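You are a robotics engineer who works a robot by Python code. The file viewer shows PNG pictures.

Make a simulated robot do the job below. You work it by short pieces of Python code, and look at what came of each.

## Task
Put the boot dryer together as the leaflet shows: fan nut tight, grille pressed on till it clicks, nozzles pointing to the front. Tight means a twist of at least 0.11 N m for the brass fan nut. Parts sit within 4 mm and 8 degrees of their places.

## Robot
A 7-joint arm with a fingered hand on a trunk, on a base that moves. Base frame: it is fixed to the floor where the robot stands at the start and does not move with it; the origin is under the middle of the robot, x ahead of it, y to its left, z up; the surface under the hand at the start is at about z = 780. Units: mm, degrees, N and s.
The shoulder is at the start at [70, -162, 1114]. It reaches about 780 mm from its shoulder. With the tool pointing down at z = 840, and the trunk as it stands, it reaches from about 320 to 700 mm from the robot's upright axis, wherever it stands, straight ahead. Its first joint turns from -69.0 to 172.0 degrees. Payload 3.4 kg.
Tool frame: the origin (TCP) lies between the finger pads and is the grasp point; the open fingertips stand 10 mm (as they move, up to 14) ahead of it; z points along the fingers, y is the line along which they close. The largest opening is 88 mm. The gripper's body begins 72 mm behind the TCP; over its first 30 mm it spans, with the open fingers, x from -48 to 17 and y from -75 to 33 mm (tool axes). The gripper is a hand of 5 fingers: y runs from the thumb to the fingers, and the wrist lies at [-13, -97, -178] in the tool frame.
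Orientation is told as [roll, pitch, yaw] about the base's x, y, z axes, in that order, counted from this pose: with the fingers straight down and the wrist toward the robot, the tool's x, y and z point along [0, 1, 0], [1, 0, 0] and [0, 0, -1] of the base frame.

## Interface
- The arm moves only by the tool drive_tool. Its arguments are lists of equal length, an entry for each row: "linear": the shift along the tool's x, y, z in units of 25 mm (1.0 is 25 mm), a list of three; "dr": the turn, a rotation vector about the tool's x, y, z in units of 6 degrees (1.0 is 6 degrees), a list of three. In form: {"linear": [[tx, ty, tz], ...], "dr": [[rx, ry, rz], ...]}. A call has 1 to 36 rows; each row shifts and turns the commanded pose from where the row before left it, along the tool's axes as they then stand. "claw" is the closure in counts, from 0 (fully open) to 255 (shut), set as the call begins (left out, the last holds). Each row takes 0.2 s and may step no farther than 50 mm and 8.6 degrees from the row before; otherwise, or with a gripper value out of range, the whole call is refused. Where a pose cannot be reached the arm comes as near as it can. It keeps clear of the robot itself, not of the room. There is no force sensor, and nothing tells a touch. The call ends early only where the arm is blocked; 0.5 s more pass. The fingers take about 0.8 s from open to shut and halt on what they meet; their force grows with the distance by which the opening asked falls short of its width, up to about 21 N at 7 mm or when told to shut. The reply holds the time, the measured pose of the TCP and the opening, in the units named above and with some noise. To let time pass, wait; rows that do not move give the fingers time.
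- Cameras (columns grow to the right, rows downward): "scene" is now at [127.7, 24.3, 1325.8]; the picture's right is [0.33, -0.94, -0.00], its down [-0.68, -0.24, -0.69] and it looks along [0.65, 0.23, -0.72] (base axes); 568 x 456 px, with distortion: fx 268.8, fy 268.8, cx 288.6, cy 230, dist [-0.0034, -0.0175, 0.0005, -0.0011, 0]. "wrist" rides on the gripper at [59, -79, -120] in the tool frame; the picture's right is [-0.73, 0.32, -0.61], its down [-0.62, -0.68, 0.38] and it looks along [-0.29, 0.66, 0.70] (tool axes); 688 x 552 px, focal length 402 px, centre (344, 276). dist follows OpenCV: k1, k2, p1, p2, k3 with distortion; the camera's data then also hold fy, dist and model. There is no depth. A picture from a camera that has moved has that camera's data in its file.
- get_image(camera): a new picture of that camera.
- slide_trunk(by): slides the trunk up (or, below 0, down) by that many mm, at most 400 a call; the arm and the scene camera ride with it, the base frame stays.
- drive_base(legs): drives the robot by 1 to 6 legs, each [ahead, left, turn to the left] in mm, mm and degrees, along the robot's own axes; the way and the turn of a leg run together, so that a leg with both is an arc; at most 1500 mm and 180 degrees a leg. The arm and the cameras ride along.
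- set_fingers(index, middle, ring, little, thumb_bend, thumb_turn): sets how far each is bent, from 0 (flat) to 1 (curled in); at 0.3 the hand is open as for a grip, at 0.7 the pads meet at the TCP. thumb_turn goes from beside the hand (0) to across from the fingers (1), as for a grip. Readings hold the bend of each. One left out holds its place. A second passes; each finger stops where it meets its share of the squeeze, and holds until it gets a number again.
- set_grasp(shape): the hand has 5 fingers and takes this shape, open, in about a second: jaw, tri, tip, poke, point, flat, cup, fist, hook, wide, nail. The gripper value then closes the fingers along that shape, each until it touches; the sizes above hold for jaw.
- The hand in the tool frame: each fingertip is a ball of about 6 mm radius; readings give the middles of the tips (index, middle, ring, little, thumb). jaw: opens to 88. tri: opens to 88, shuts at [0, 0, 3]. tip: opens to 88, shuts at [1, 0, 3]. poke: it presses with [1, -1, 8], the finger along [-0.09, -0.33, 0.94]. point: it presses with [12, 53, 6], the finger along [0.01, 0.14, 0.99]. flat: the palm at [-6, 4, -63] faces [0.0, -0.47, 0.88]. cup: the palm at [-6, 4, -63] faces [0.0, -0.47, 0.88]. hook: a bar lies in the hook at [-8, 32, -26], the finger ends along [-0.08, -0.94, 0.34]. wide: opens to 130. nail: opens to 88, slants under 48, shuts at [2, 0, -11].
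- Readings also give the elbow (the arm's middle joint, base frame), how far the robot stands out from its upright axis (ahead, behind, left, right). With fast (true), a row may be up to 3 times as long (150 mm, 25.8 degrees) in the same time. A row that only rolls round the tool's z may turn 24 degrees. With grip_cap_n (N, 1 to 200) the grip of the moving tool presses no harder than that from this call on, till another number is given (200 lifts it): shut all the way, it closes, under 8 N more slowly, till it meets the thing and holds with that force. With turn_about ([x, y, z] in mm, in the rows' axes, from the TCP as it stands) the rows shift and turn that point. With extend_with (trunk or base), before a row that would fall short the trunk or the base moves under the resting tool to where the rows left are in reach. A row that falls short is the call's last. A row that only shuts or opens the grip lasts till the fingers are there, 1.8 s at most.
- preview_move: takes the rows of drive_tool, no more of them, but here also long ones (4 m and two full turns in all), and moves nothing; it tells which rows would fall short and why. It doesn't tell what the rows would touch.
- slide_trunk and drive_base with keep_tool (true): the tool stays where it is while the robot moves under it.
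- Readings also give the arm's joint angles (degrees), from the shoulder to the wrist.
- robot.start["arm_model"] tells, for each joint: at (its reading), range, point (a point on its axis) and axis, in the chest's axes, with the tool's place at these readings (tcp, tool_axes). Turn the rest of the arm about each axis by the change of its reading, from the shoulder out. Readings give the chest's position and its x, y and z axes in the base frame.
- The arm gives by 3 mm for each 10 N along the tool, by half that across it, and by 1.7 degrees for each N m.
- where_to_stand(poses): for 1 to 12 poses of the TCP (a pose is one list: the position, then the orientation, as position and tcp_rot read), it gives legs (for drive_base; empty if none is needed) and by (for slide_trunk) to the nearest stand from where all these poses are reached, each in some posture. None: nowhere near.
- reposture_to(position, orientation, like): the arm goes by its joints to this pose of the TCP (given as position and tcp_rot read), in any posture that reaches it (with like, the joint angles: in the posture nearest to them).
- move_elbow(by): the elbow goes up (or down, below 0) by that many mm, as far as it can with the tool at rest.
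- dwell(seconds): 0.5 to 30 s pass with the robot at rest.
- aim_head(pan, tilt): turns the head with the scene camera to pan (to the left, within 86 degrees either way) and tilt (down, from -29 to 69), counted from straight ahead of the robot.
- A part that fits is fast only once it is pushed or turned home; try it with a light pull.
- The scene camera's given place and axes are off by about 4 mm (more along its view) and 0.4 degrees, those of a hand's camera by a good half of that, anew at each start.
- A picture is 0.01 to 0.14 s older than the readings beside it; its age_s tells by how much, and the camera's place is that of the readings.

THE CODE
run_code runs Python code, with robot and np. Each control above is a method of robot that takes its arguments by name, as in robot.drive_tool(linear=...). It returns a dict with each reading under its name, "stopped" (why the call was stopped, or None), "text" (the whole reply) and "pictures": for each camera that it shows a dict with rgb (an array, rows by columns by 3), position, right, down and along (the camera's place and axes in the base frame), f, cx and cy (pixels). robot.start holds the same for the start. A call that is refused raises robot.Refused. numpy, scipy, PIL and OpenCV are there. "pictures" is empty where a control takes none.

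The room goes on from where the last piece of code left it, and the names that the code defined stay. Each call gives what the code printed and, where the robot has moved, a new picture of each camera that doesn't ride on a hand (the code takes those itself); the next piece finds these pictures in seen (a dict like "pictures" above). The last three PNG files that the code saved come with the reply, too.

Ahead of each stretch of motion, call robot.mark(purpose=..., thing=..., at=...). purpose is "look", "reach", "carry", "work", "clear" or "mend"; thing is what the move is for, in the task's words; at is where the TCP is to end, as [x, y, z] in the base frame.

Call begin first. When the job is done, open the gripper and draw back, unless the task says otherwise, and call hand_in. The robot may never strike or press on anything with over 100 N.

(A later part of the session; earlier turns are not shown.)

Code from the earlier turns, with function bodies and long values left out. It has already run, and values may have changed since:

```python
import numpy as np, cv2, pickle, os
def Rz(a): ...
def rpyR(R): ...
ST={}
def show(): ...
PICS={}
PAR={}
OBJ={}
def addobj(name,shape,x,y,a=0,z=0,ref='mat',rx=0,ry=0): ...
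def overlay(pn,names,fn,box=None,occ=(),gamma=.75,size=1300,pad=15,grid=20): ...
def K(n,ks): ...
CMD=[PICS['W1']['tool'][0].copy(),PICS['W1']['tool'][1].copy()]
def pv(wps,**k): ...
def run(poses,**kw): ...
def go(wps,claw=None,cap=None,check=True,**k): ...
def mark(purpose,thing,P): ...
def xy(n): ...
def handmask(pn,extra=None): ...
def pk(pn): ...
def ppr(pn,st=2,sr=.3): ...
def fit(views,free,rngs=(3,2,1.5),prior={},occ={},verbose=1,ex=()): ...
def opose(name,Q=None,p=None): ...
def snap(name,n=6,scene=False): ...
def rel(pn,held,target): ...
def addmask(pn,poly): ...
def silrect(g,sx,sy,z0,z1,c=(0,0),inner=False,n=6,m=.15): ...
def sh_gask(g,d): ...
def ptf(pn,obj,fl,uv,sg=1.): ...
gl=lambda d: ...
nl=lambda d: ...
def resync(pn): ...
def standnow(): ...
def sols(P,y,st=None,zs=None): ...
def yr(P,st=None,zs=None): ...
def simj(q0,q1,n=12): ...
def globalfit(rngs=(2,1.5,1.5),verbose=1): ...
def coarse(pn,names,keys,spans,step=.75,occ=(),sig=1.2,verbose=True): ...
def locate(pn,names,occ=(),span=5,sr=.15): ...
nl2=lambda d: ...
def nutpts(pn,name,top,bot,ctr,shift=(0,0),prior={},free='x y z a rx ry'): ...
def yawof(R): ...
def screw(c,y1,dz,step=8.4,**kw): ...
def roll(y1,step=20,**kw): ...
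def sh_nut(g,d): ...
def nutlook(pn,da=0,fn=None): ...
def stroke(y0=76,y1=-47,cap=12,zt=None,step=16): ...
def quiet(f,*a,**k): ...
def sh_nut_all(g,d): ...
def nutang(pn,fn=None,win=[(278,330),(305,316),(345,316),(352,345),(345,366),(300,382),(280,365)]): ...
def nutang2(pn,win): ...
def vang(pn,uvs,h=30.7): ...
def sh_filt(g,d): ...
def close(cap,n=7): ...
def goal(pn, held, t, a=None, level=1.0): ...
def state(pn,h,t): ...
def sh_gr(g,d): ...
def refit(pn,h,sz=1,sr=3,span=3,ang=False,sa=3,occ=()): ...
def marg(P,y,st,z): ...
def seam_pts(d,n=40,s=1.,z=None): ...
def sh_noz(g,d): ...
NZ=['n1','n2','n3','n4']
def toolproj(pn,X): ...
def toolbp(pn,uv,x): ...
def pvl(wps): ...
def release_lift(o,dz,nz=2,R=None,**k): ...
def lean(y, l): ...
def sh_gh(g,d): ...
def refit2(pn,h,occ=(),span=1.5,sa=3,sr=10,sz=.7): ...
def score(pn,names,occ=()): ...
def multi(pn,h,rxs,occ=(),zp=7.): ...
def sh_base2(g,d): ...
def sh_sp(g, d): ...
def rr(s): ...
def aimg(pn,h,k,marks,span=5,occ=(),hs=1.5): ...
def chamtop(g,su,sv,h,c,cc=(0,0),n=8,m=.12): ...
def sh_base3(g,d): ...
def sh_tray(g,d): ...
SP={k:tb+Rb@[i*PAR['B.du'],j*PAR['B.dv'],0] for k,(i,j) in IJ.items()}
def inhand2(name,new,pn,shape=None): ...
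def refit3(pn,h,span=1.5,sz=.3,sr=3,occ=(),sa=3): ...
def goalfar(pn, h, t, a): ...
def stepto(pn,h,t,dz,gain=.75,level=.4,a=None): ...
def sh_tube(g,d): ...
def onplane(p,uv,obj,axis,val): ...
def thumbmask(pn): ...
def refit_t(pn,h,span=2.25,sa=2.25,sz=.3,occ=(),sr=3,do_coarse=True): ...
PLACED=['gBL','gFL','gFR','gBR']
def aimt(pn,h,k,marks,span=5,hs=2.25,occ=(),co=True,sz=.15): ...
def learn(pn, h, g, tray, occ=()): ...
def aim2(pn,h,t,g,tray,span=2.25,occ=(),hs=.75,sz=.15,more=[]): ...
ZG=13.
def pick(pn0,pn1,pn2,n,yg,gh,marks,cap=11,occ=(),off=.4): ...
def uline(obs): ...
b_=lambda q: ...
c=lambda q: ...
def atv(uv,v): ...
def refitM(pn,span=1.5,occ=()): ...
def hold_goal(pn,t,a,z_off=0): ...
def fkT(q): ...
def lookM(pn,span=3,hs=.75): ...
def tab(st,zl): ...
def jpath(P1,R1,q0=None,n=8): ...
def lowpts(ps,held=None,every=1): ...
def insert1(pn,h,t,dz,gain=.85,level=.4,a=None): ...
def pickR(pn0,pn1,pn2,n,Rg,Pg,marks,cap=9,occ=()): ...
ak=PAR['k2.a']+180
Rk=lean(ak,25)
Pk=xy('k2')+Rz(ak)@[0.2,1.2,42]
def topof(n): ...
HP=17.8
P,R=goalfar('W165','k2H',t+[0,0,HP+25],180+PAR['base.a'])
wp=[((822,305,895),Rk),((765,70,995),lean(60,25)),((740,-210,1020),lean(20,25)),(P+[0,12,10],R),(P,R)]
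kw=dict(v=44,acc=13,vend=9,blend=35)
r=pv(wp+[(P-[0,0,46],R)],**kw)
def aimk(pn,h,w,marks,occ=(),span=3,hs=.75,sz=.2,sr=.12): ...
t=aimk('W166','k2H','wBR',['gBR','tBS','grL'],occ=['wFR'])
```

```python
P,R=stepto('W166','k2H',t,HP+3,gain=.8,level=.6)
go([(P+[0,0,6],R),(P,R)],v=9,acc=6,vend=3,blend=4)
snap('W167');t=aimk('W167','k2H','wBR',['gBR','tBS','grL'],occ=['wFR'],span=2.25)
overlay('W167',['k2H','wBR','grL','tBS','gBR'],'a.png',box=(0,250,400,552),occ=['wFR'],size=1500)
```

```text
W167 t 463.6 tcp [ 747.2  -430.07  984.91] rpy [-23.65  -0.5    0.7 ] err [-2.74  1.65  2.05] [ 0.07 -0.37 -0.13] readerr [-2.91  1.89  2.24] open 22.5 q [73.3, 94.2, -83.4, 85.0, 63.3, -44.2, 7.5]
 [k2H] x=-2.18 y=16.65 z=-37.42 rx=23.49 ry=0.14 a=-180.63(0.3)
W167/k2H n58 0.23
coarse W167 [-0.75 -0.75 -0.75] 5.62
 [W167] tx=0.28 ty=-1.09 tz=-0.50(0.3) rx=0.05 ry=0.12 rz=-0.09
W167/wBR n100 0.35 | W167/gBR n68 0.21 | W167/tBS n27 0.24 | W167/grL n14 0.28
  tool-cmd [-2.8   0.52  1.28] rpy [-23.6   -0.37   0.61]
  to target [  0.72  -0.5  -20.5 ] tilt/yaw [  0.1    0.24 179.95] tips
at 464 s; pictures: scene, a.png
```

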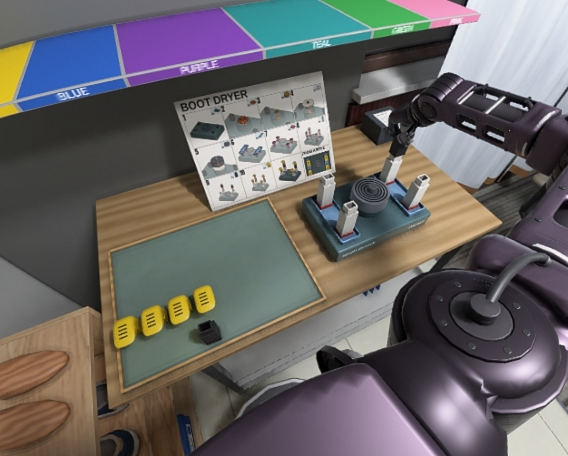

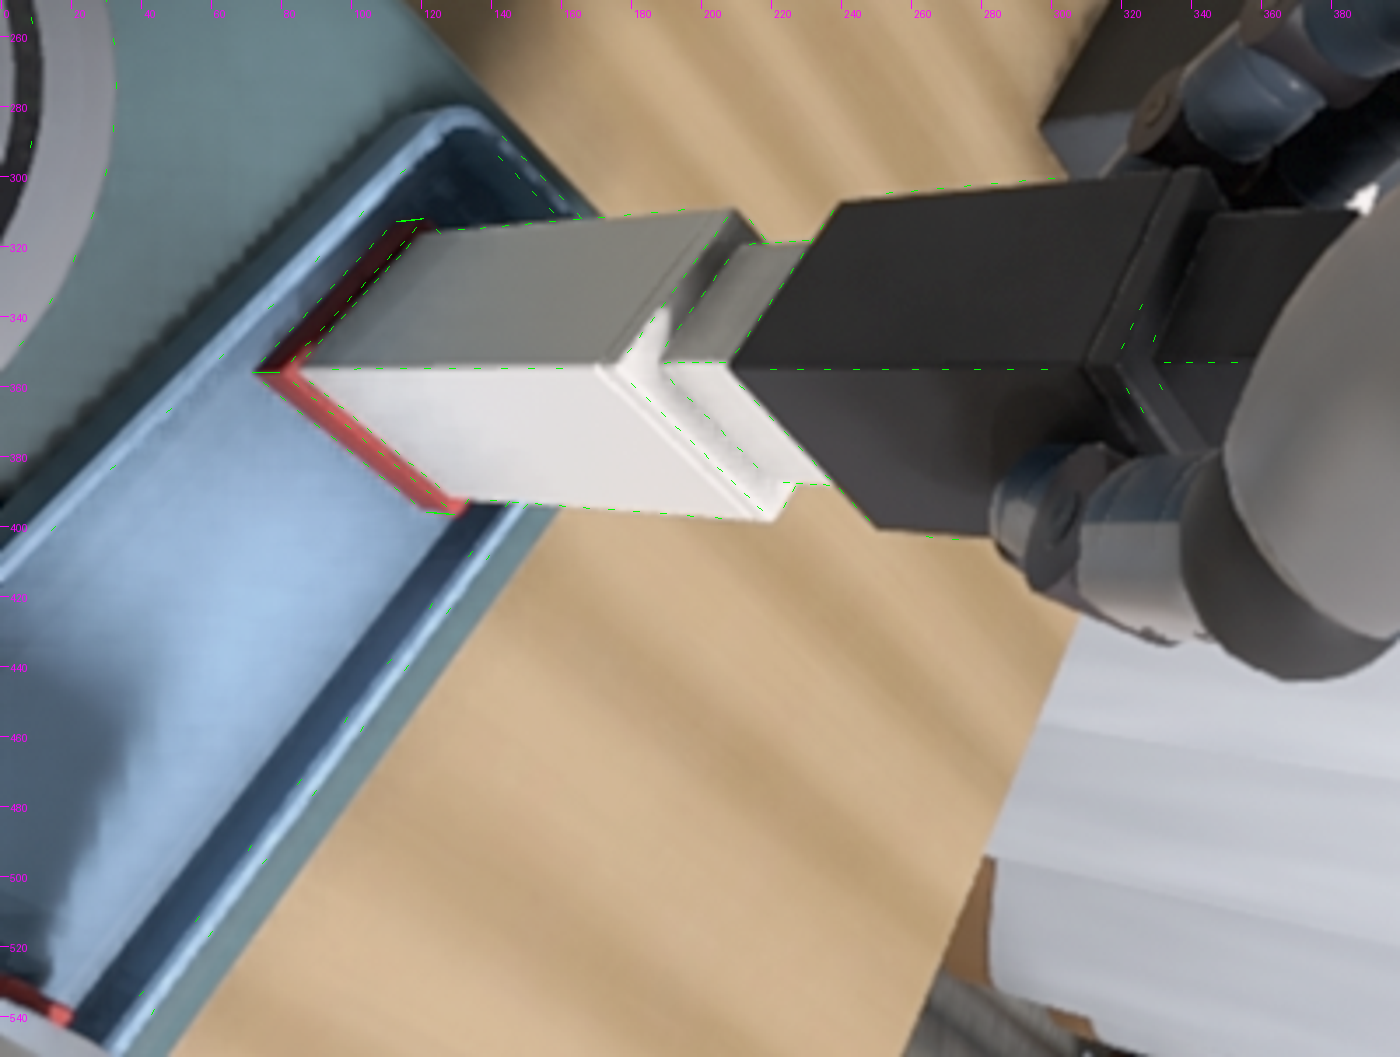

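```python
insert1('W167','k2H',t,HP-4.5,gain=.8)
snap('W168');t=aimk('W168','k2H','wBR',['gBR','tBS','grL'],occ=['wFR'],span=2.25)
d=rel('W168','k2H',t);print(d);pn='W168'
if d[2]>-14.6 and np.abs(d[:2]).max()<1.3:
    go([(CMD[0]+[d[0]*.5,d[1]*.5,d[2]-2.5],None)],v=6,acc=4,vend=2.5)
    snap('W169');t=aimk('W169','k2H','wBR',['gBR','tBS','grL'],occ=['wFR'],span=2.25);pn='W169'
overlay(pn,['k2H','wBR','grL','tBS','gBR'],'a.png',box=(0,250,400,552),occ=['wFR'],size=1500)
```

```text
W168 t 465.0 tcp [ 748.83 -431.41  978.17] rpy [-23.74  -0.51   0.81] err [-1.76  0.73  2.52] [-0.06 -0.47 -0.01] readerr [-3.51  0.77  2.44] open 22.5 q [72.5, 93.8, -84.1, 84.5, 62.9, -42.8, 8.2]
 [k2H] x=-2.15 y=16.76 z=-37.45 rx=23.72 ry=0.16 a=-180.70(0.3)
W168/k2H n58 0.27
coarse W168 [-1.5  0.  -1.5] 5.49
 [W168] tx=-1.60 ty=-0.16 tz=-1.38 rx=0.00 ry=-0.03 rz=0.04
W168/wBR n90 0.31 | W168/gBR n66 0.35 | W168/tBS n28 0.14 | W168/grL n10 0.54
  tool-cmd [-3.24  0.63  1.18] rpy [-23.74  -0.54   0.84]
  to target [  0.37  -0.16 -13.13] tilt/yaw [   0.02    0.38 -179.89] tips 
[  0.37  -0.16 -13.13]
W169 t 466.3 tcp [ 747.46 -430.81  966.37] rpy [-23.87  -0.7    0.74] err [-3.31  1.41  6.35] [-0.18 -0.67 -0.08] readerr [-2.49  1.17  5.08] open 22.6 q [71.0, 93.1, -85.4, 83.8, 61.7, -40.3, 10.2]
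 [k2H] x=-1.77 y=16.60 z=-37.39 rx=24.78 ry=0.47 a=-180.15(0.4)
W169/k2H n50 0.19
coarse W169 [ 0.    0.75 -1.5 ] 5.72
 [W169] tx=-0.01 ty=0.51 tz=-1.21 rx=0.02 ry=-0.01 rz=-0.05
W169/wBR n69 0.24 | W169/gBR n66 0.28 | W169/tBS n29 0.17 | W169/grL n17 0.48
  tool-cmd [-3.4   1.88  5.11] rpy [-23.84  -0.71   0.69]
  to target [-0.17 -1.15 -1.54] tilt/yaw [  -0.94    0.25 -179.56] tips
at 466 s; pictures: scene, a.png
```

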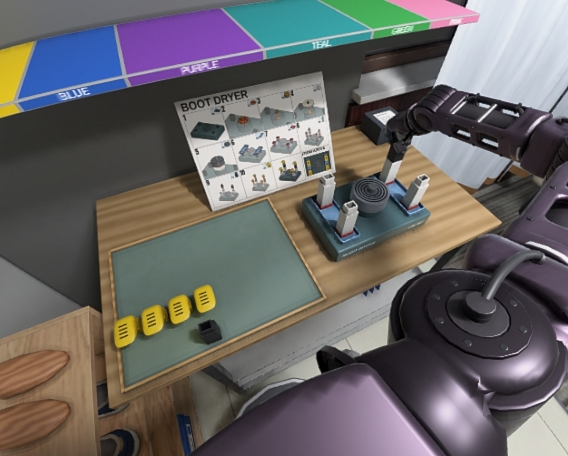

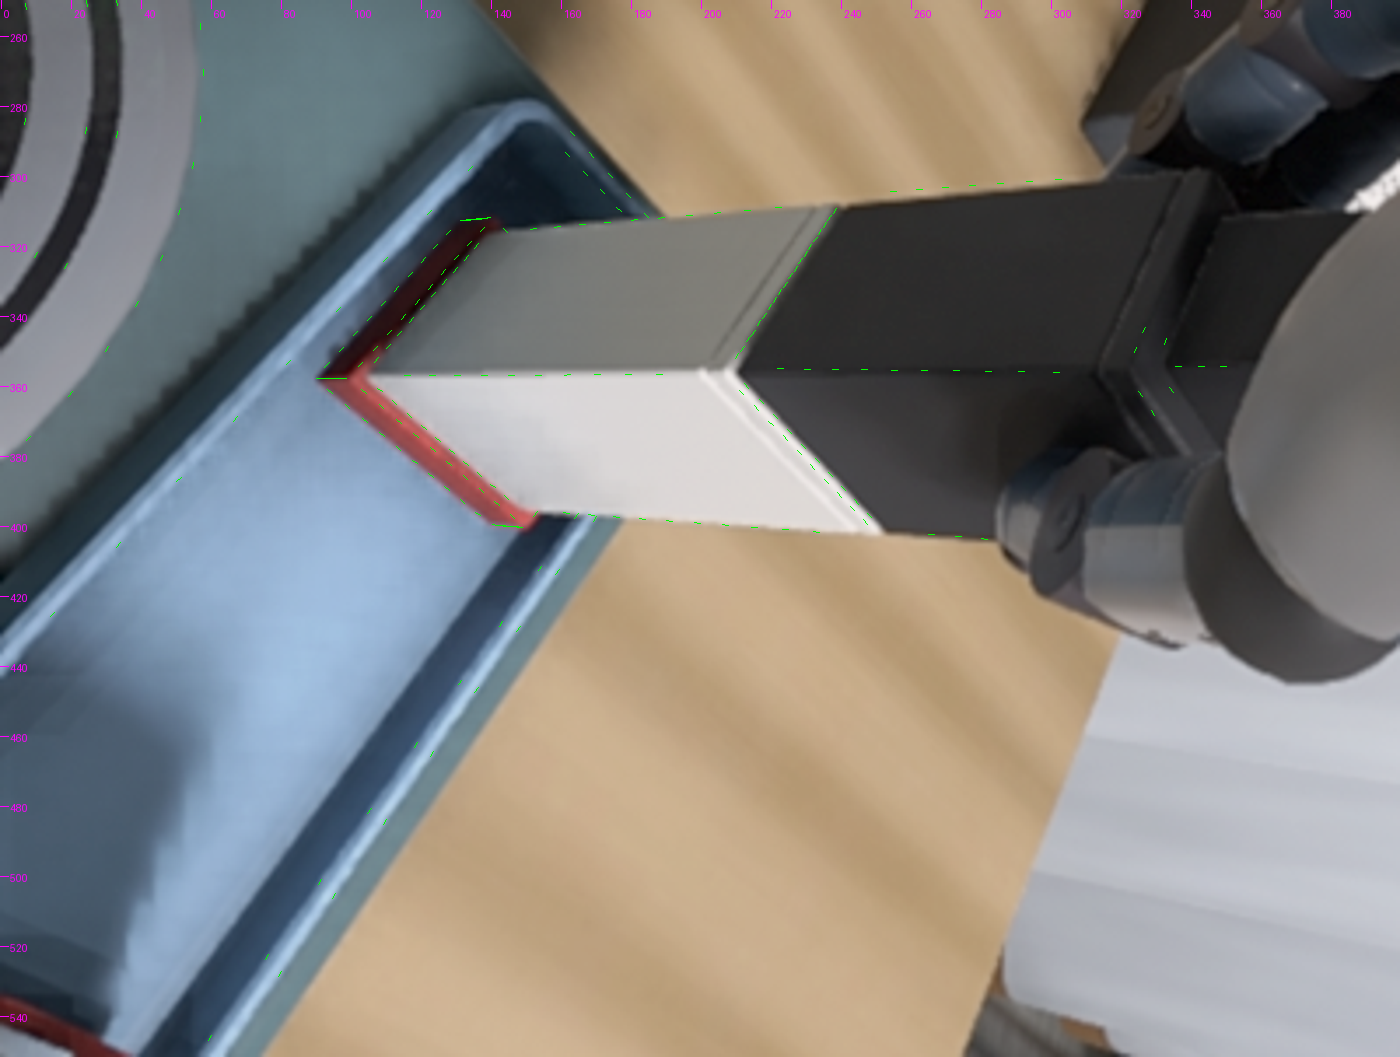

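```python
addobj('kBR','Kt',0,0,0,74,ref='wBR');PLACED.append('kBR')
mark('clear','black extension',CMD[0]+[0,0,56])
release_lift(44,56,nz=2,v=30,acc=12,vend=22)
snap('W170');pn='W170';handmask(pn);locate(pn,['wBR','gBR','tBS'],occ=['kBR','wFR'],span=2.25);resync(pn)
fit({pn:['kBR']},K('kBR','x y z a rx ry'),rngs=(2.5,1.5),prior={'kBR.x':(0,.4),'kBR.y':(0,.4),'kBR.z':(74,1),'kBR.rx':(0,1),'kBR.ry':(0,1)})
overlay(pn,['kBR','wBR','gBR'],'b.png',box=(0,250,400,552),occ=['wFR'])
ak=PAR['k1.a']+90;Rk=lean(ak,12);Pk=xy('k1')+Rz(ak)@[0,.7,42]
wp=[((735,-250,1015),lean(25,20)),((695,-20,970),lean(62,14)),(Pk+[30,-30,70],Rk),(Pk+[0,0,47],Rk)]
kw=dict(v=46,acc=16,vend=10,blend=40)
r=pv(wp+[(Pk,Rk)],**kw)
if 'every row' in r['text']:
    mark('reach','black extension',Pk)
    go(wp,**kw);snap('W171');pn='W171'
    overlay(pn,['k1','n1','n2','n3','n4'],'a.png',box=(0,0,688,552))
```

```text
W170 t 468.7 tcp [ 746.81 -429.53 1017.49] rpy [-23.66  -0.48   0.78] err [-3.96  2.69  1.47] [ 0.02 -0.44 -0.03] readerr [-4.1   1.76  1.28] open 44.1 q [74.7, 94.9, -78.4, 85.7, 65.5, -50.0, 3.6]
coarse W170 [-0.75  0.    0.  ] 6.14
 [W170] tx=0.28(0.4) ty=-0.52(0.4) tz=0.07(0.4) rx=-0.01 ry=0.13 rz=0.01
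W170/wBR n70 0.14 | W170/gBR n68 0.25 | W170/tBS n27 0.19
  tool-cmd [-3.86  2.17  1.39] rpy [-23.67  -0.35   0.79]
 [kBR] x=-0.28 y=0.23 z=74.44 a=0.29 rx=0.28 ry=0.29
W170/kBR n136 0.17
19 rows: every row is in reach
fingertips at the last pose, as now bent (base frame): [[491.0, 309.0, 820.0], [505.0, 311.0, 824.0], [514.0, 278.0, 875.0], [521.0, 279.0, 883.0], [508.0, 254.0, 823.0]]
W171 t 472.7 tcp [554.34 158.1  873.31] rpy [-12.21   0.06  86.56] err [ 3.13 -0.87 -2.33] [-0.07 -0.21 -0.32] readerr [ 2.36  0.28 -2.44] open 44.1 q [56.8, 43.3, -90.6, 136.0, 33.3, -59.5, 19.1]
at 473 s; pictures: scene, b.png, a.png
```

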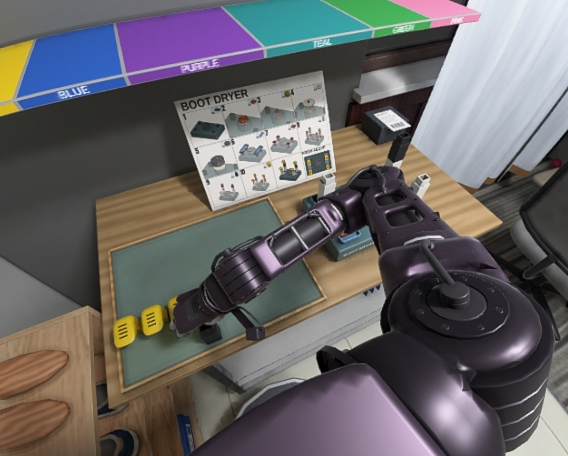

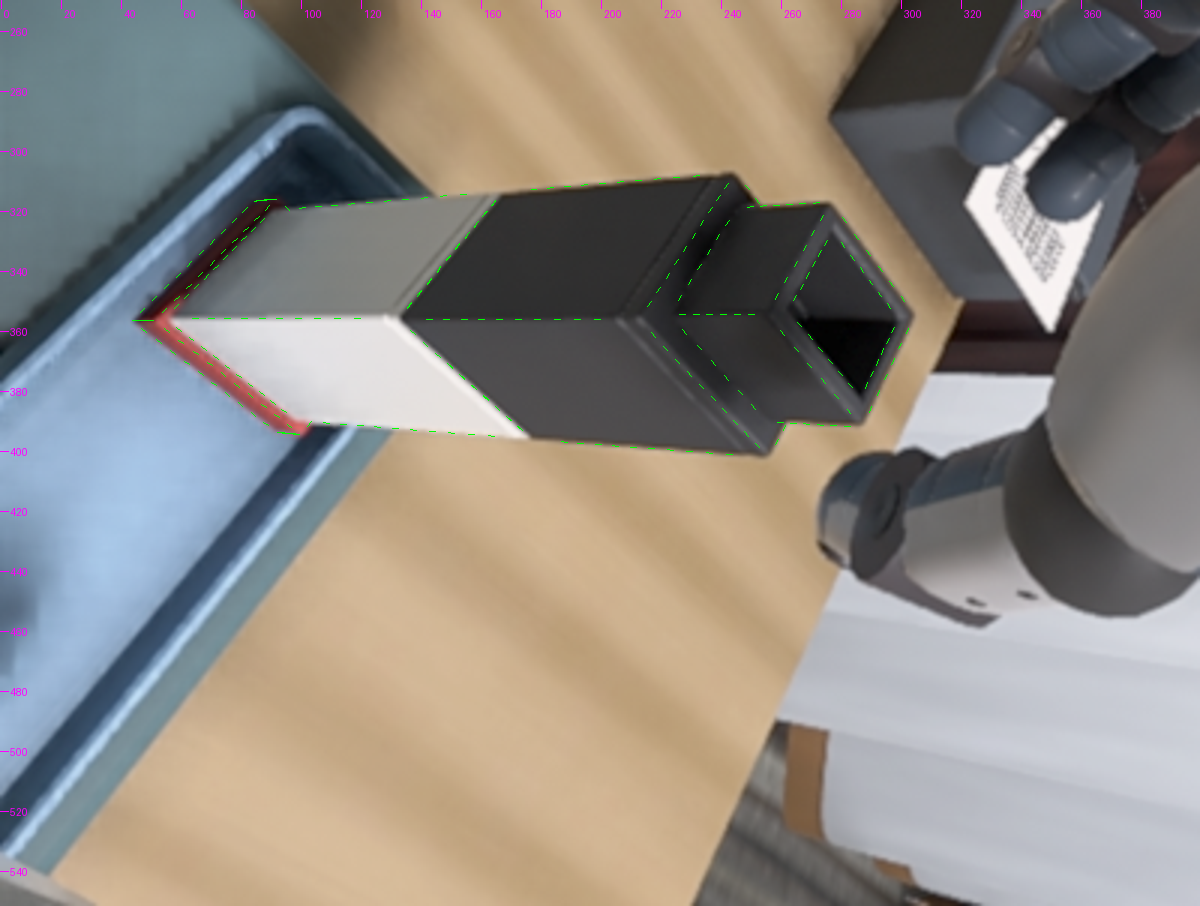

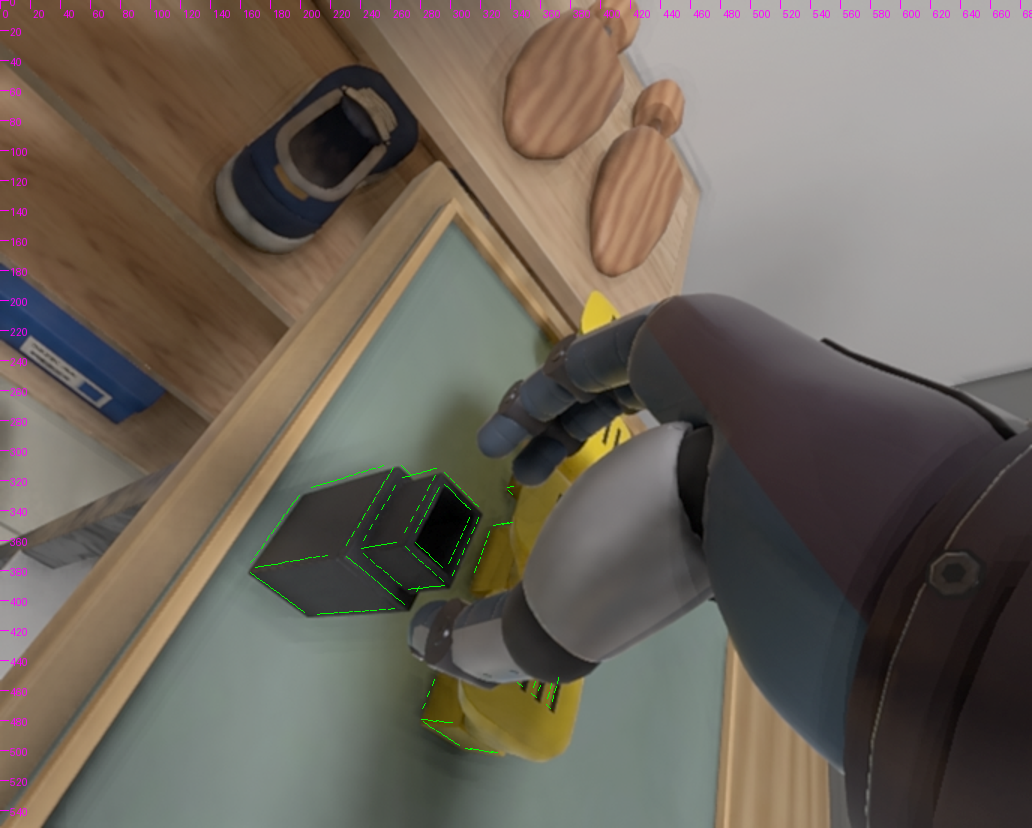

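```python
pn='W171';locate(pn,['k1','n1','n2'],span=3)
fit({pn:['k1','n1','n2']},pk(pn)+K('k1','x y a'),rngs=(2,1.5),prior=ppr(pn,1.5,.12))
ak=PAR['k1.a']+90;Rk=lean(ak,12);Pk=xy('k1')+Rz(ak)@[0.6,.7,42]
pickR('W171','W172','W173','k1',Rk,Pk,['n1'])
if 26<ST['opening']<33:
    mark('carry','black extension',SP['BL']+[0,0,ZG+74+42])
    go([(CMD[0]+[0,0,14],None)],v=6,acc=3.5,vend=6)
    snap('W174');thumbmask('W174');refit_t('W174','k1H',span=1.5,sa=1.5)
    overlay('W174',['k1H','n1'],'b.png',box=(150,180,480,552))
```

```text
coarse W171 [-1.5   0.75  0.  ] 4.67
 [W171] tx=-1.67(0.3) ty=0.22(0.3) tz=0.29 rx=0.08 ry=-0.12 rz=0.05
W171/k1 n85 0.14 | W171/n1 n23 0.41 | W171/n2 n8 0.36
  tool-cmd [ 1.62 -0.42 -1.75] rpy [-12.32  -0.03  86.6 ]
 [W171] tx=-1.57(0.6) ty=0.39(0.4) tz=0.30 rx=0.07 ry=-0.09 rz=0.02 [k1] x=551.95(0.3) y=158.98 a=-3.27(0.3)
W171/k1 n85 0.15 | W171/n1 n22 0.39 | W171/n2 n8 0.36
W172 t 474.7 tcp [552.15 158.6  828.17] rpy [-12.33  -0.01  86.58] err [ 0.87 -1.01 -0.47] [-0.01 -0.33 -0.15] readerr [ 1.89  0.55 -0.54] open 44.1 q [50.9, 42.6, -92.6, 129.9, 26.9, -54.3, 17.5]
coarse W172 [0.75 0.75 0.  ] 5.24
 [W172] tx=1.22 ty=1.52(0.3) tz=-0.36 rx=-0.04 ry=0.04 rz=-0.06
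W172/k1 n54 0.17 | W172/n1 n57 0.30
  tool-cmd [ 2.09  0.36 -0.94] rpy [-12.29   0.03  86.52]
off [ 2.09  0.36 -0.94]
closed 29.3 [[6.6, 20.7, 3.1], [-6.8, 20.1, 2.7], [0.4, -22.4, 1.9]]
W173 t 476.6 tcp [551.25 158.73 827.6 ] rpy [-12.29   0.08  86.56] err [-0.66 -1.   -0.1 ] [-0.09 -0.29 -0.17] readerr [-0.96 -0.26 -0.6 ] open 29.3 q [50.5, 42.7, -92.6, 130.1, 26.4, -54.3, 17.6]
k1H [ -1.06  10.07 -39.83  12.29  -0.03 -89.79]
 [k1H] x=-0.84 y=7.80 z=-39.90(0.3) rx=13.16 ry=1.10(0.3) a=-89.90(0.4)
W173/k1H n53 0.17
W174 t 477.8 tcp [550.58 158.41 841.75] rpy [-12.27   0.02  86.52] err [-1.33 -1.31  0.05] [-0.04 -0.27 -0.22] readerr [-0.6  -1.38 -0.7 ] open 29.3 q [53.2, 43.0, -93.1, 132.2, 28.0, -55.7, 18.9]
 [k1H] x=-0.85 y=7.82 z=-39.98(0.3) rx=13.28 ry=1.20(0.3) a=-89.90(0.4)
W174/k1H n53 0.16
at 478 s; pictures: scene, b.png
```

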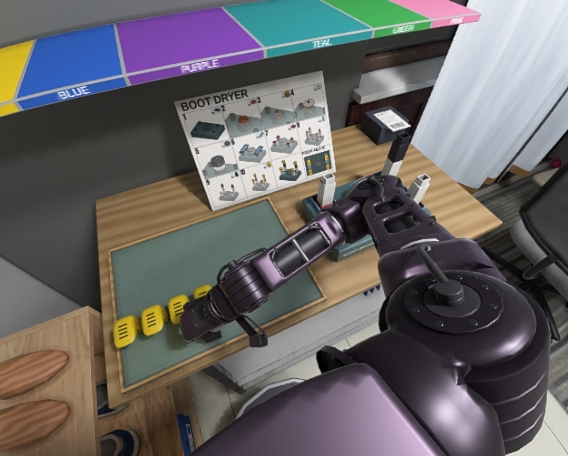

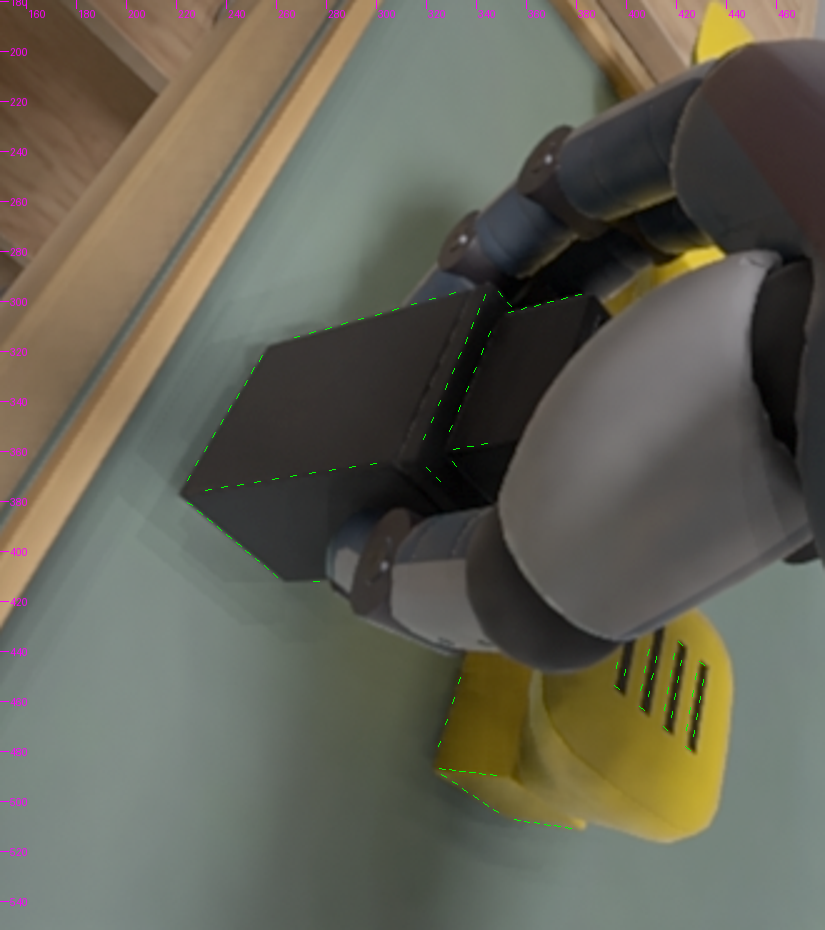

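```python
resync('W174')
t=topof('wBL');P,R=goalfar('W174','k1H',t+[0,0,HP+25],PAR['base.a']+PAR['wBL.a']*.5);print(t,P,rpyR(R))
wp=[((555,148,895),Rk),((650,40,962),lean(88,13)),((730,-130,1015),R),(P+[0,10,10],R),(P,R)]
kw=dict(v=42,acc=13,vend=9,blend=30)
r=pv(wp+[(P-[0,0,46],R)],**kw)
if 'every row' in r['text']:
    go(wp,**kw);snap('W175');pn='W175';show()
    t=aimk(pn,'k1H','wBL',['gBL','tAS','wFL'],span=4)
    overlay(pn,['k1H','wBL','gBL','tAS','wFL'],'a.png',box=(0,150,450,552),size=1500)
```

```text
[ 746.53 -222.51  922.66] [ 744.95 -222.51 1006.18] [-13.28  -1.19  90.36]
17 rows: every row is in reach
fingertips at the last pose, as now bent (base frame): [[764.0, -26.0, 958.0], [778.0, -22.0, 961.0], [784.0, -48.0, 1020.0], [792.0, -46.0, 1027.0], [781.0, -65.0, 960.0]]
W175 t 481.5 tcp [ 744.36 -222.22 1009.68] rpy [-13.41  -1.16  90.11] err [-0.59  0.29  3.5 ] [-0.02 -0.13 -0.25] readerr [0.05 0.82 1.72] open 29.1 q [75.3, 81.6, -75.5, 78.8, 125.2, -74.1, -92.0]
t 481.5 posT [ 745.01 -221.69 1007.9 ] rpyT [-13.4  -1.   90.1] open 29.1 
 q [75.3, 81.6, -75.5, 78.8, 125.2, -74.1, -92.0] elbT [ 449.9  -327.27 1185.8 ] chestT [ 224.37   97.35 1199.2 ] hd 11.299999999999999
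 [k1H] x=-1.13 y=7.95 z=-39.99 rx=14.17 ry=1.67(0.3) a=-90.12
W175/k1H n59 0.11
coarse W175 [-0.25 -1.   -2.5 ] 5.48
 [W175] tx=-0.64 ty=-2.58 tz=-1.89 rx=0.27 ry=-0.09 rz=0.15
W175/wBL n133 0.18 | W175/gBL n64 0.32 | W175/tAS n29 0.20 | W175/wFL n99 0.33
  tool-cmd [-1.27 -1.59  2.14] rpy [-13.51  -1.44  90.26]
  to target [  1.23   1.69 -44.9 ] tilt/yaw [-0.22  0.67 -0.05] tips
at 482 s; pictures: scene, a.png
```

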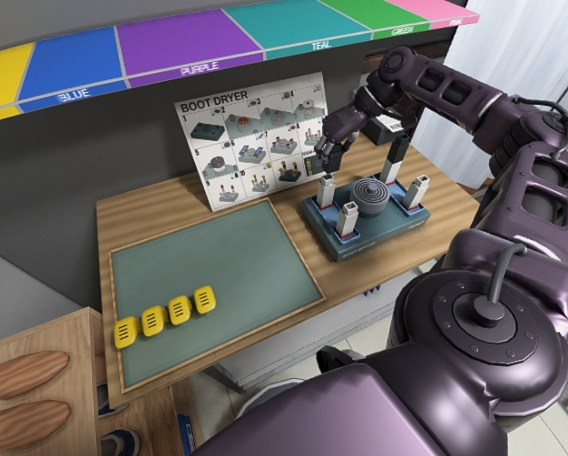

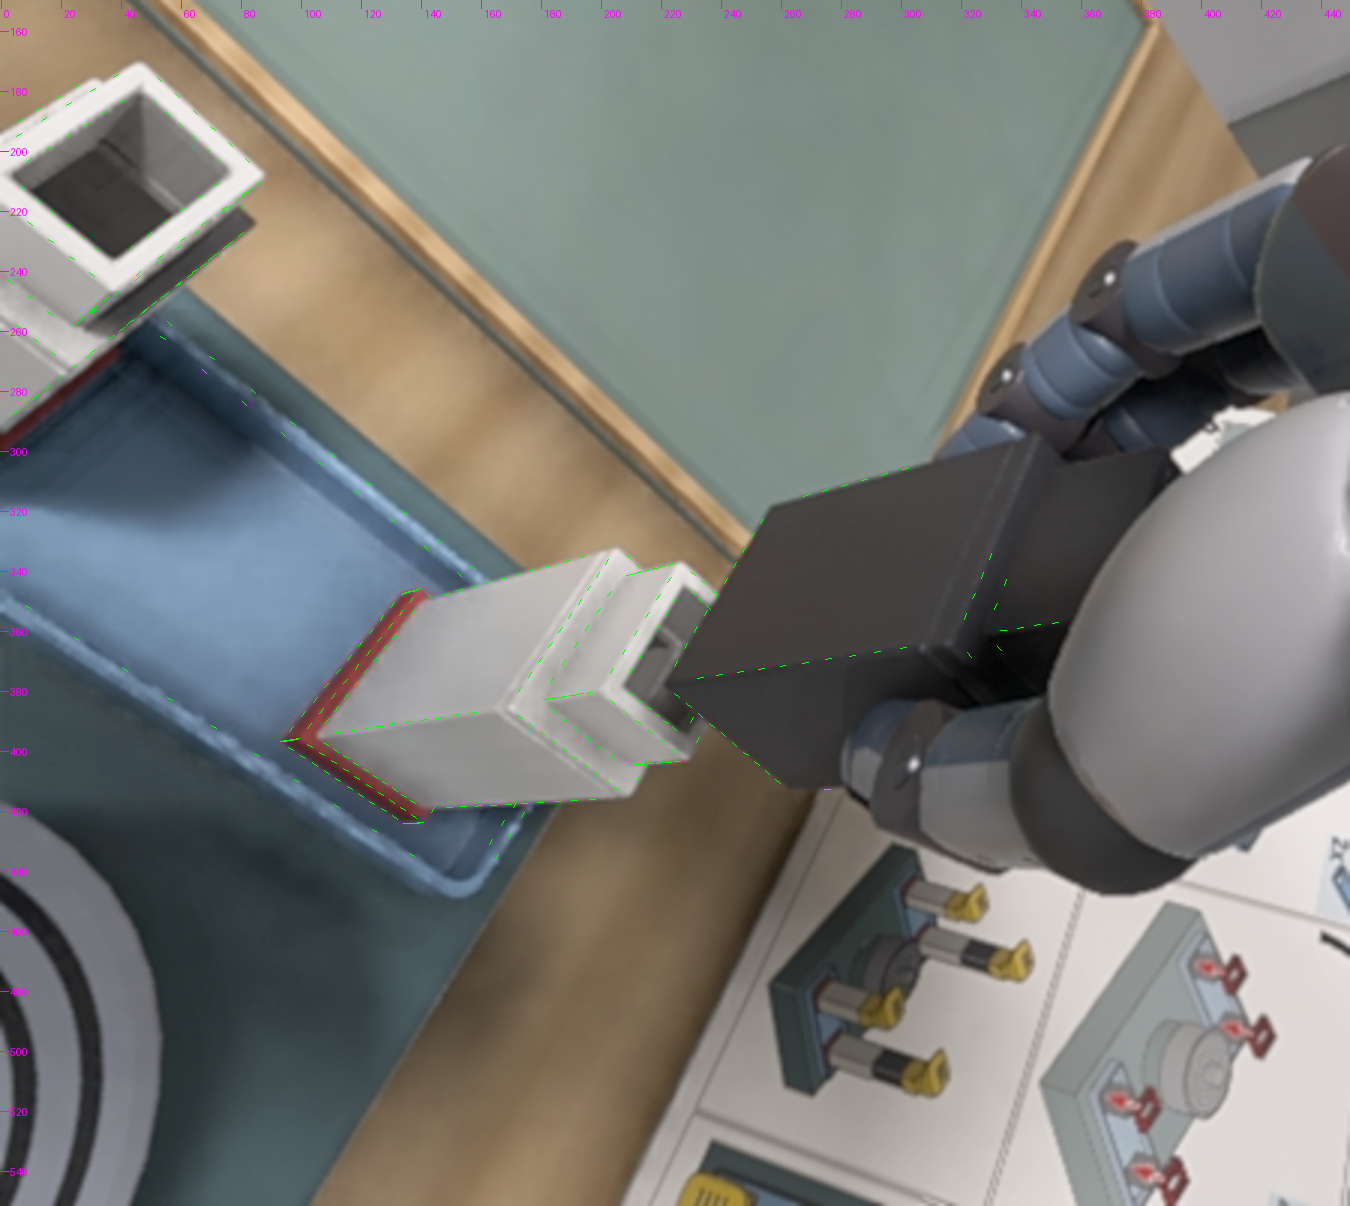

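```python
t=aimk('W175','k1H','wBL',['gBL','tAS','grL'],span=3,occ=['wFL'])
P,R=stepto('W175','k1H',t,HP+3,gain=.8,level=.6,a=.3)
go([(P+[0,0,6],R),(P,R)],v=9,acc=6,vend=3,blend=4)
snap('W176');t=aimk('W176','k1H','wBL',['gBL','tAS','grL'],occ=['wFL'],span=3)
overlay('W176',['k1H','wBL','gBL','tAS','grL'],'a.png',box=(0,250,400,552),occ=['wFL'],size=1500)
```

```text
[k1H] x=-1.10 y=7.94 z=-40.00 rx=14.18 ry=1.69(0.3) a=-90.12
W175/k1H n59 0.11
coarse W175 [-0.75 -1.5  -1.5 ] 5.31
 [W175] tx=-0.45 ty=-1.62 tz=-2.07 rx=0.17 ry=0.01 rz=-0.11
W175/wBL n133 0.20 | W175/gBL n64 0.27 | W175/tAS n28 0.19 | W175/grL n21 0.25
  tool-cmd [-0.89 -1.2   1.66] rpy [-13.41  -1.34  90.  ]
  to target [  0.92   1.35 -44.41] tilt/yaw [-0.34  0.77 -0.31] tips 
W176 t 482.8 tcp [ 742.76 -222.42  986.25] rpy [-13.97  -0.98  90.49] err [-2.59 -0.83  3.7 ] [-0.4  -0.22 -0.49] readerr [-3.16 -0.66  2.45] open 29.1 q [72.0, 81.5, -76.4, 78.7, 126.3, -70.6, -95.3]
 [k1H] x=-1.14 y=7.86 z=-40.01 rx=14.08 ry=1.78(0.3) a=-90.00
W176/k1H n60 0.14
coarse W176 [ 0.   -0.75 -3.  ] 5.3
 [W176] tx=0.50 ty=-1.06 tz=-1.90(0.3) rx=0.06 ry=0.03 rz=-0.05
W176/wBL n93 0.27 | W176/gBL n69 0.25 | W176/tAS n30 0.26 | W176/grL n26 0.38
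  tool-cmd [-2.08 -1.86  1.84] rpy [-13.94  -1.04  90.44]
  to target [  1.23   1.32 -20.99] tilt/yaw [-0.72  0.14  0.22] tips
at 483 s; pictures: scene, a.png
```

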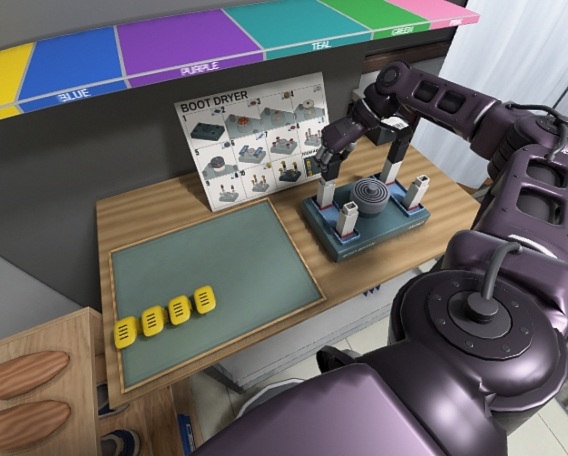

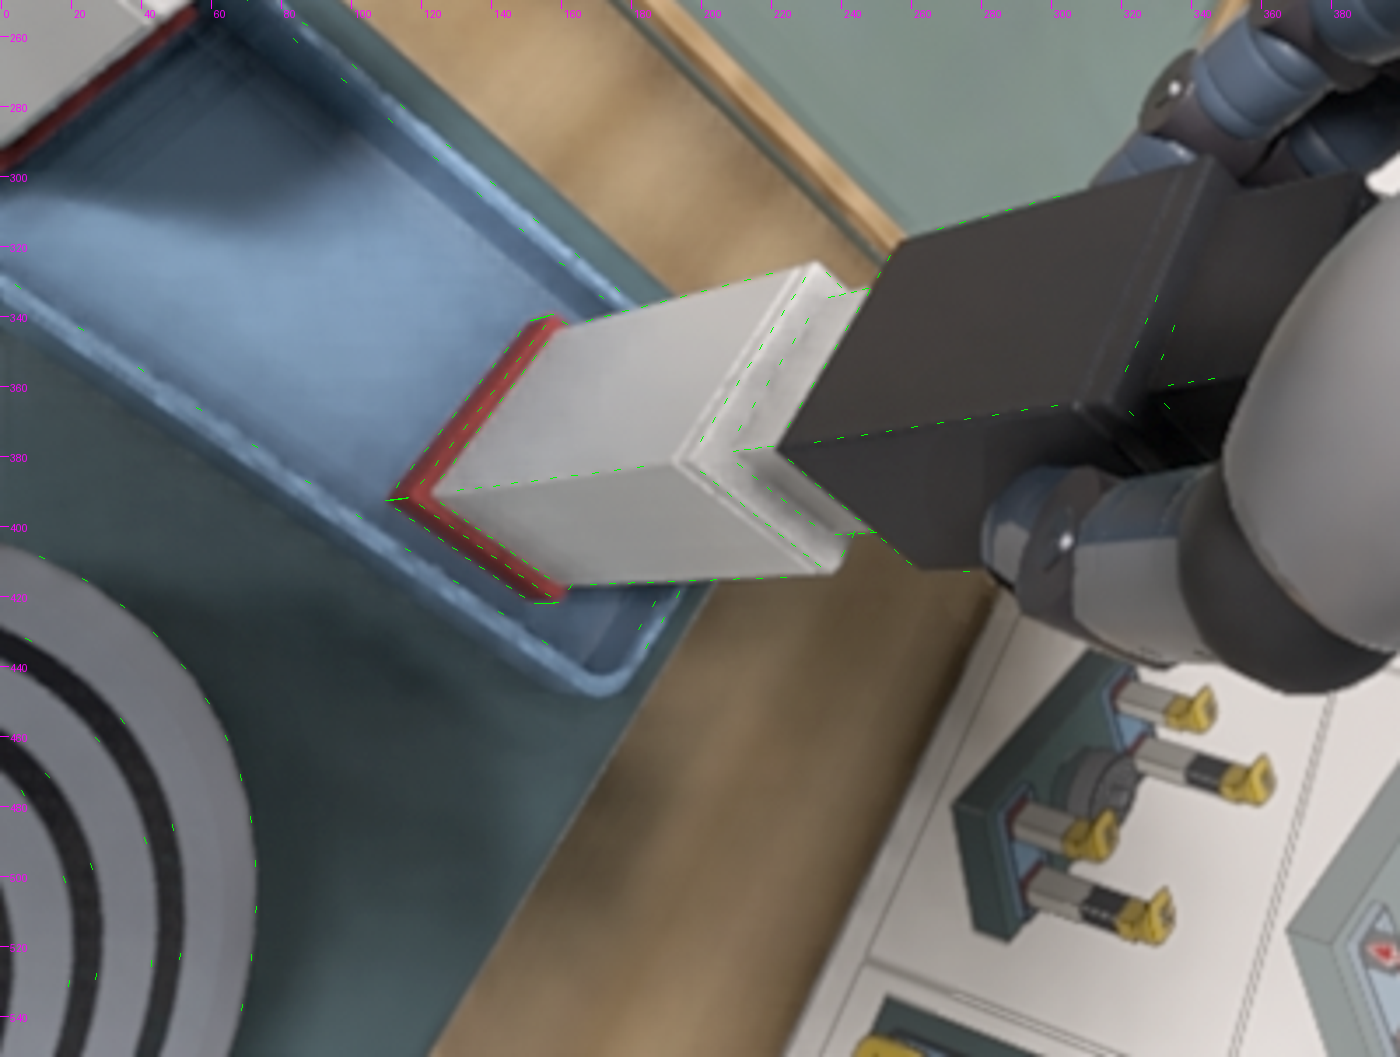

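```python
for n in('W173','W174','W175','W176'):print(PICS[n]['tips'][[0,1,4]].round(1).tolist())
P,R=stepto('W176','k1H',t,HP-3.5,gain=.95,level=.4,a=.3);z0=CMD[0][2]
run([(np.r_[P[:2],z0-.2],R),(np.r_[P[:2],z0-.6],R),(np.r_[P[:2],z0-1.2],R)]+[(np.r_[P[:2],z],R) for z in np.linspace(z0-2.4,P[2],4)])
snap('W177');t=aimk('W177','k1H','wBL',['gBL','tAS','grL'],occ=['wFL'],span=3)
overlay('W177',['k1H','wBL','gBL','tAS','grL'],'a.png',box=(0,250,400,552),occ=['wFL'],size=1500)
```

```text
[[6.6, 20.7, 3.1], [-6.8, 20.1, 2.7], [0.4, -22.4, 1.9]]
[[6.6, 20.7, 3.1], [-6.8, 20.1, 2.7], [0.4, -22.4, 1.9]]
[[7.5, 18.8, 2.4], [-6.8, 20.1, 2.7], [0.4, -22.4, 1.9]]
[[7.5, 18.8, 2.4], [-6.8, 20.1, 2.7], [0.4, -22.4, 1.9]]
W177 t 484.5 tcp [ 746.78 -221.37  978.35] rpy [-13.98  -1.46  90.52] err [ 0.3  -0.82  2.48] [-0.21 -0.18 -0.53] readerr [-0.77  0.54  2.23] open 29.1 q [70.9, 81.0, -76.6, 78.0, 127.1, -69.6, -96.5]
 [k1H] x=-1.13 y=7.86 z=-40.02 rx=14.10 ry=1.73(0.3) a=-89.98
W177/k1H n59 0.15
coarse W177 [-1.5   0.   -2.25] 5.25
 [W177] tx=-1.81 ty=-0.63 tz=-1.00(0.3) rx=0.09 ry=-0.07 rz=-0.07
W177/wBL n89 0.25 | W177/gBL n67 0.28 | W177/tAS n26 0.22 | W177/grL n24 0.36
  tool-cmd [-1.28 -1.39  1.72] rpy [-14.05  -1.56  90.45]
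  to target [ -0.77  -0.57 -14.18] tilt/yaw [-0.16  0.05  0.26] tips
at 485 s; pictures: scene, a.png
```

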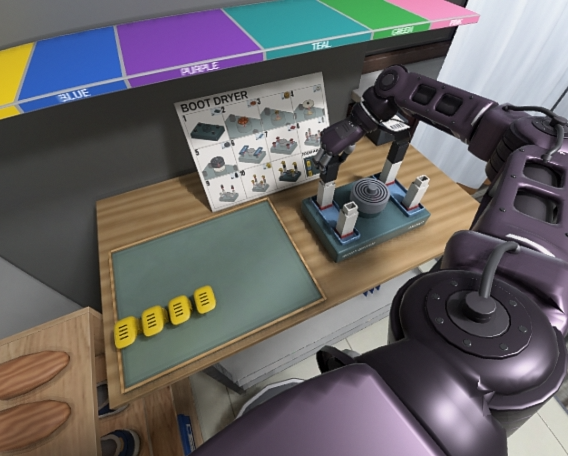

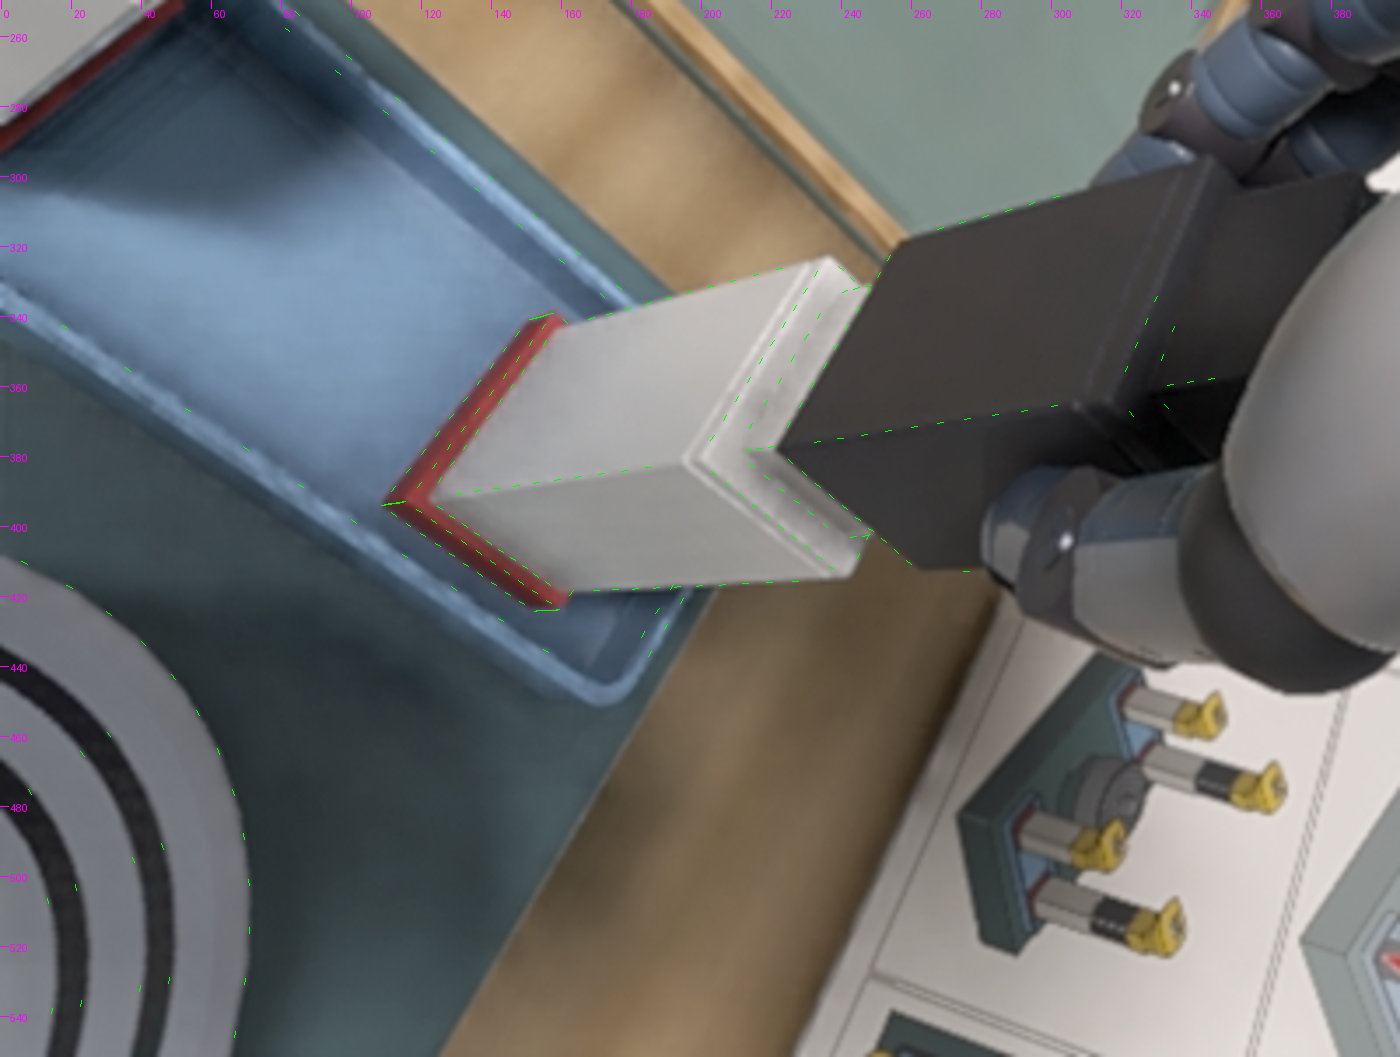

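```python
d=rel('W177','k1H',t)
go([(CMD[0]+[d[0]*.3,d[1]*.3,d[2]-2.0],None)],v=6,acc=4,vend=2.5)
snap('W178');t=aimk('W178','k1H','wBL',['gBL','tAS','grL'],occ=['wFL'],span=3)
overlay('W178',['k1H','wBL','gBL','tAS','grL'],'a.png',box=(0,250,400,552),occ=['wFL'],size=1500)
print({k:round(v,2) for k,v in PAR.items() if k.startswith('Nz.')}); print(NZ if len(str(NZ))<3000 else type(NZ))
```

```text
W178 t 485.7 tcp [ 746.3 -220.9  963.7] rpy [-14.15  -1.46  90.5 ] err [ 0.05 -0.19  4.01] [-0.21 -0.34 -0.56] readerr [0.01 1.3  4.71] open 29.2 q [69.0, 80.4, -77.0, 77.0, 127.9, -67.9, -98.5]
 [k1H] x=-1.31 y=8.18 z=-40.00 rx=15.36 ry=2.77(0.3) a=-89.52
W178/k1H n61 0.15
coarse W178 [-0.75 -0.75 -0.75] 5.8
 [W178] tx=-1.29 ty=-0.65 tz=0.53 rx=-0.05 ry=-0.09 rz=-0.07
W178/wBL n69 0.14 | W178/gBL n68 0.24 | W178/tAS n29 0.23 | W178/grL n27 0.32
  tool-cmd [-0.97 -1.02  4.62] rpy [-14.24  -1.41  90.43]
  to target [-0.66 -0.48 -0.84] tilt/yaw [-1.32  1.13  0.57] tips 
{'Nz.su': 26.87, 'Nz.sv': 32.58, 'Nz.hb': 20.0, 'Nz.h': 59.02, 'Nz.s0': -12.28, 'Nz.ds': 7.98, 'Nz.wu': 2.55, 'Nz.wv': 15.55, 'Nz.cu': -21.8, 'Nz.au': 31.8, 'Nz.av': 20.7, 'Nz.hs': 54.0, 'Nz.p': 3.5}
['n1', 'n2', 'n3', 'n4']
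at 486 s; pictures: scene, a.png
```

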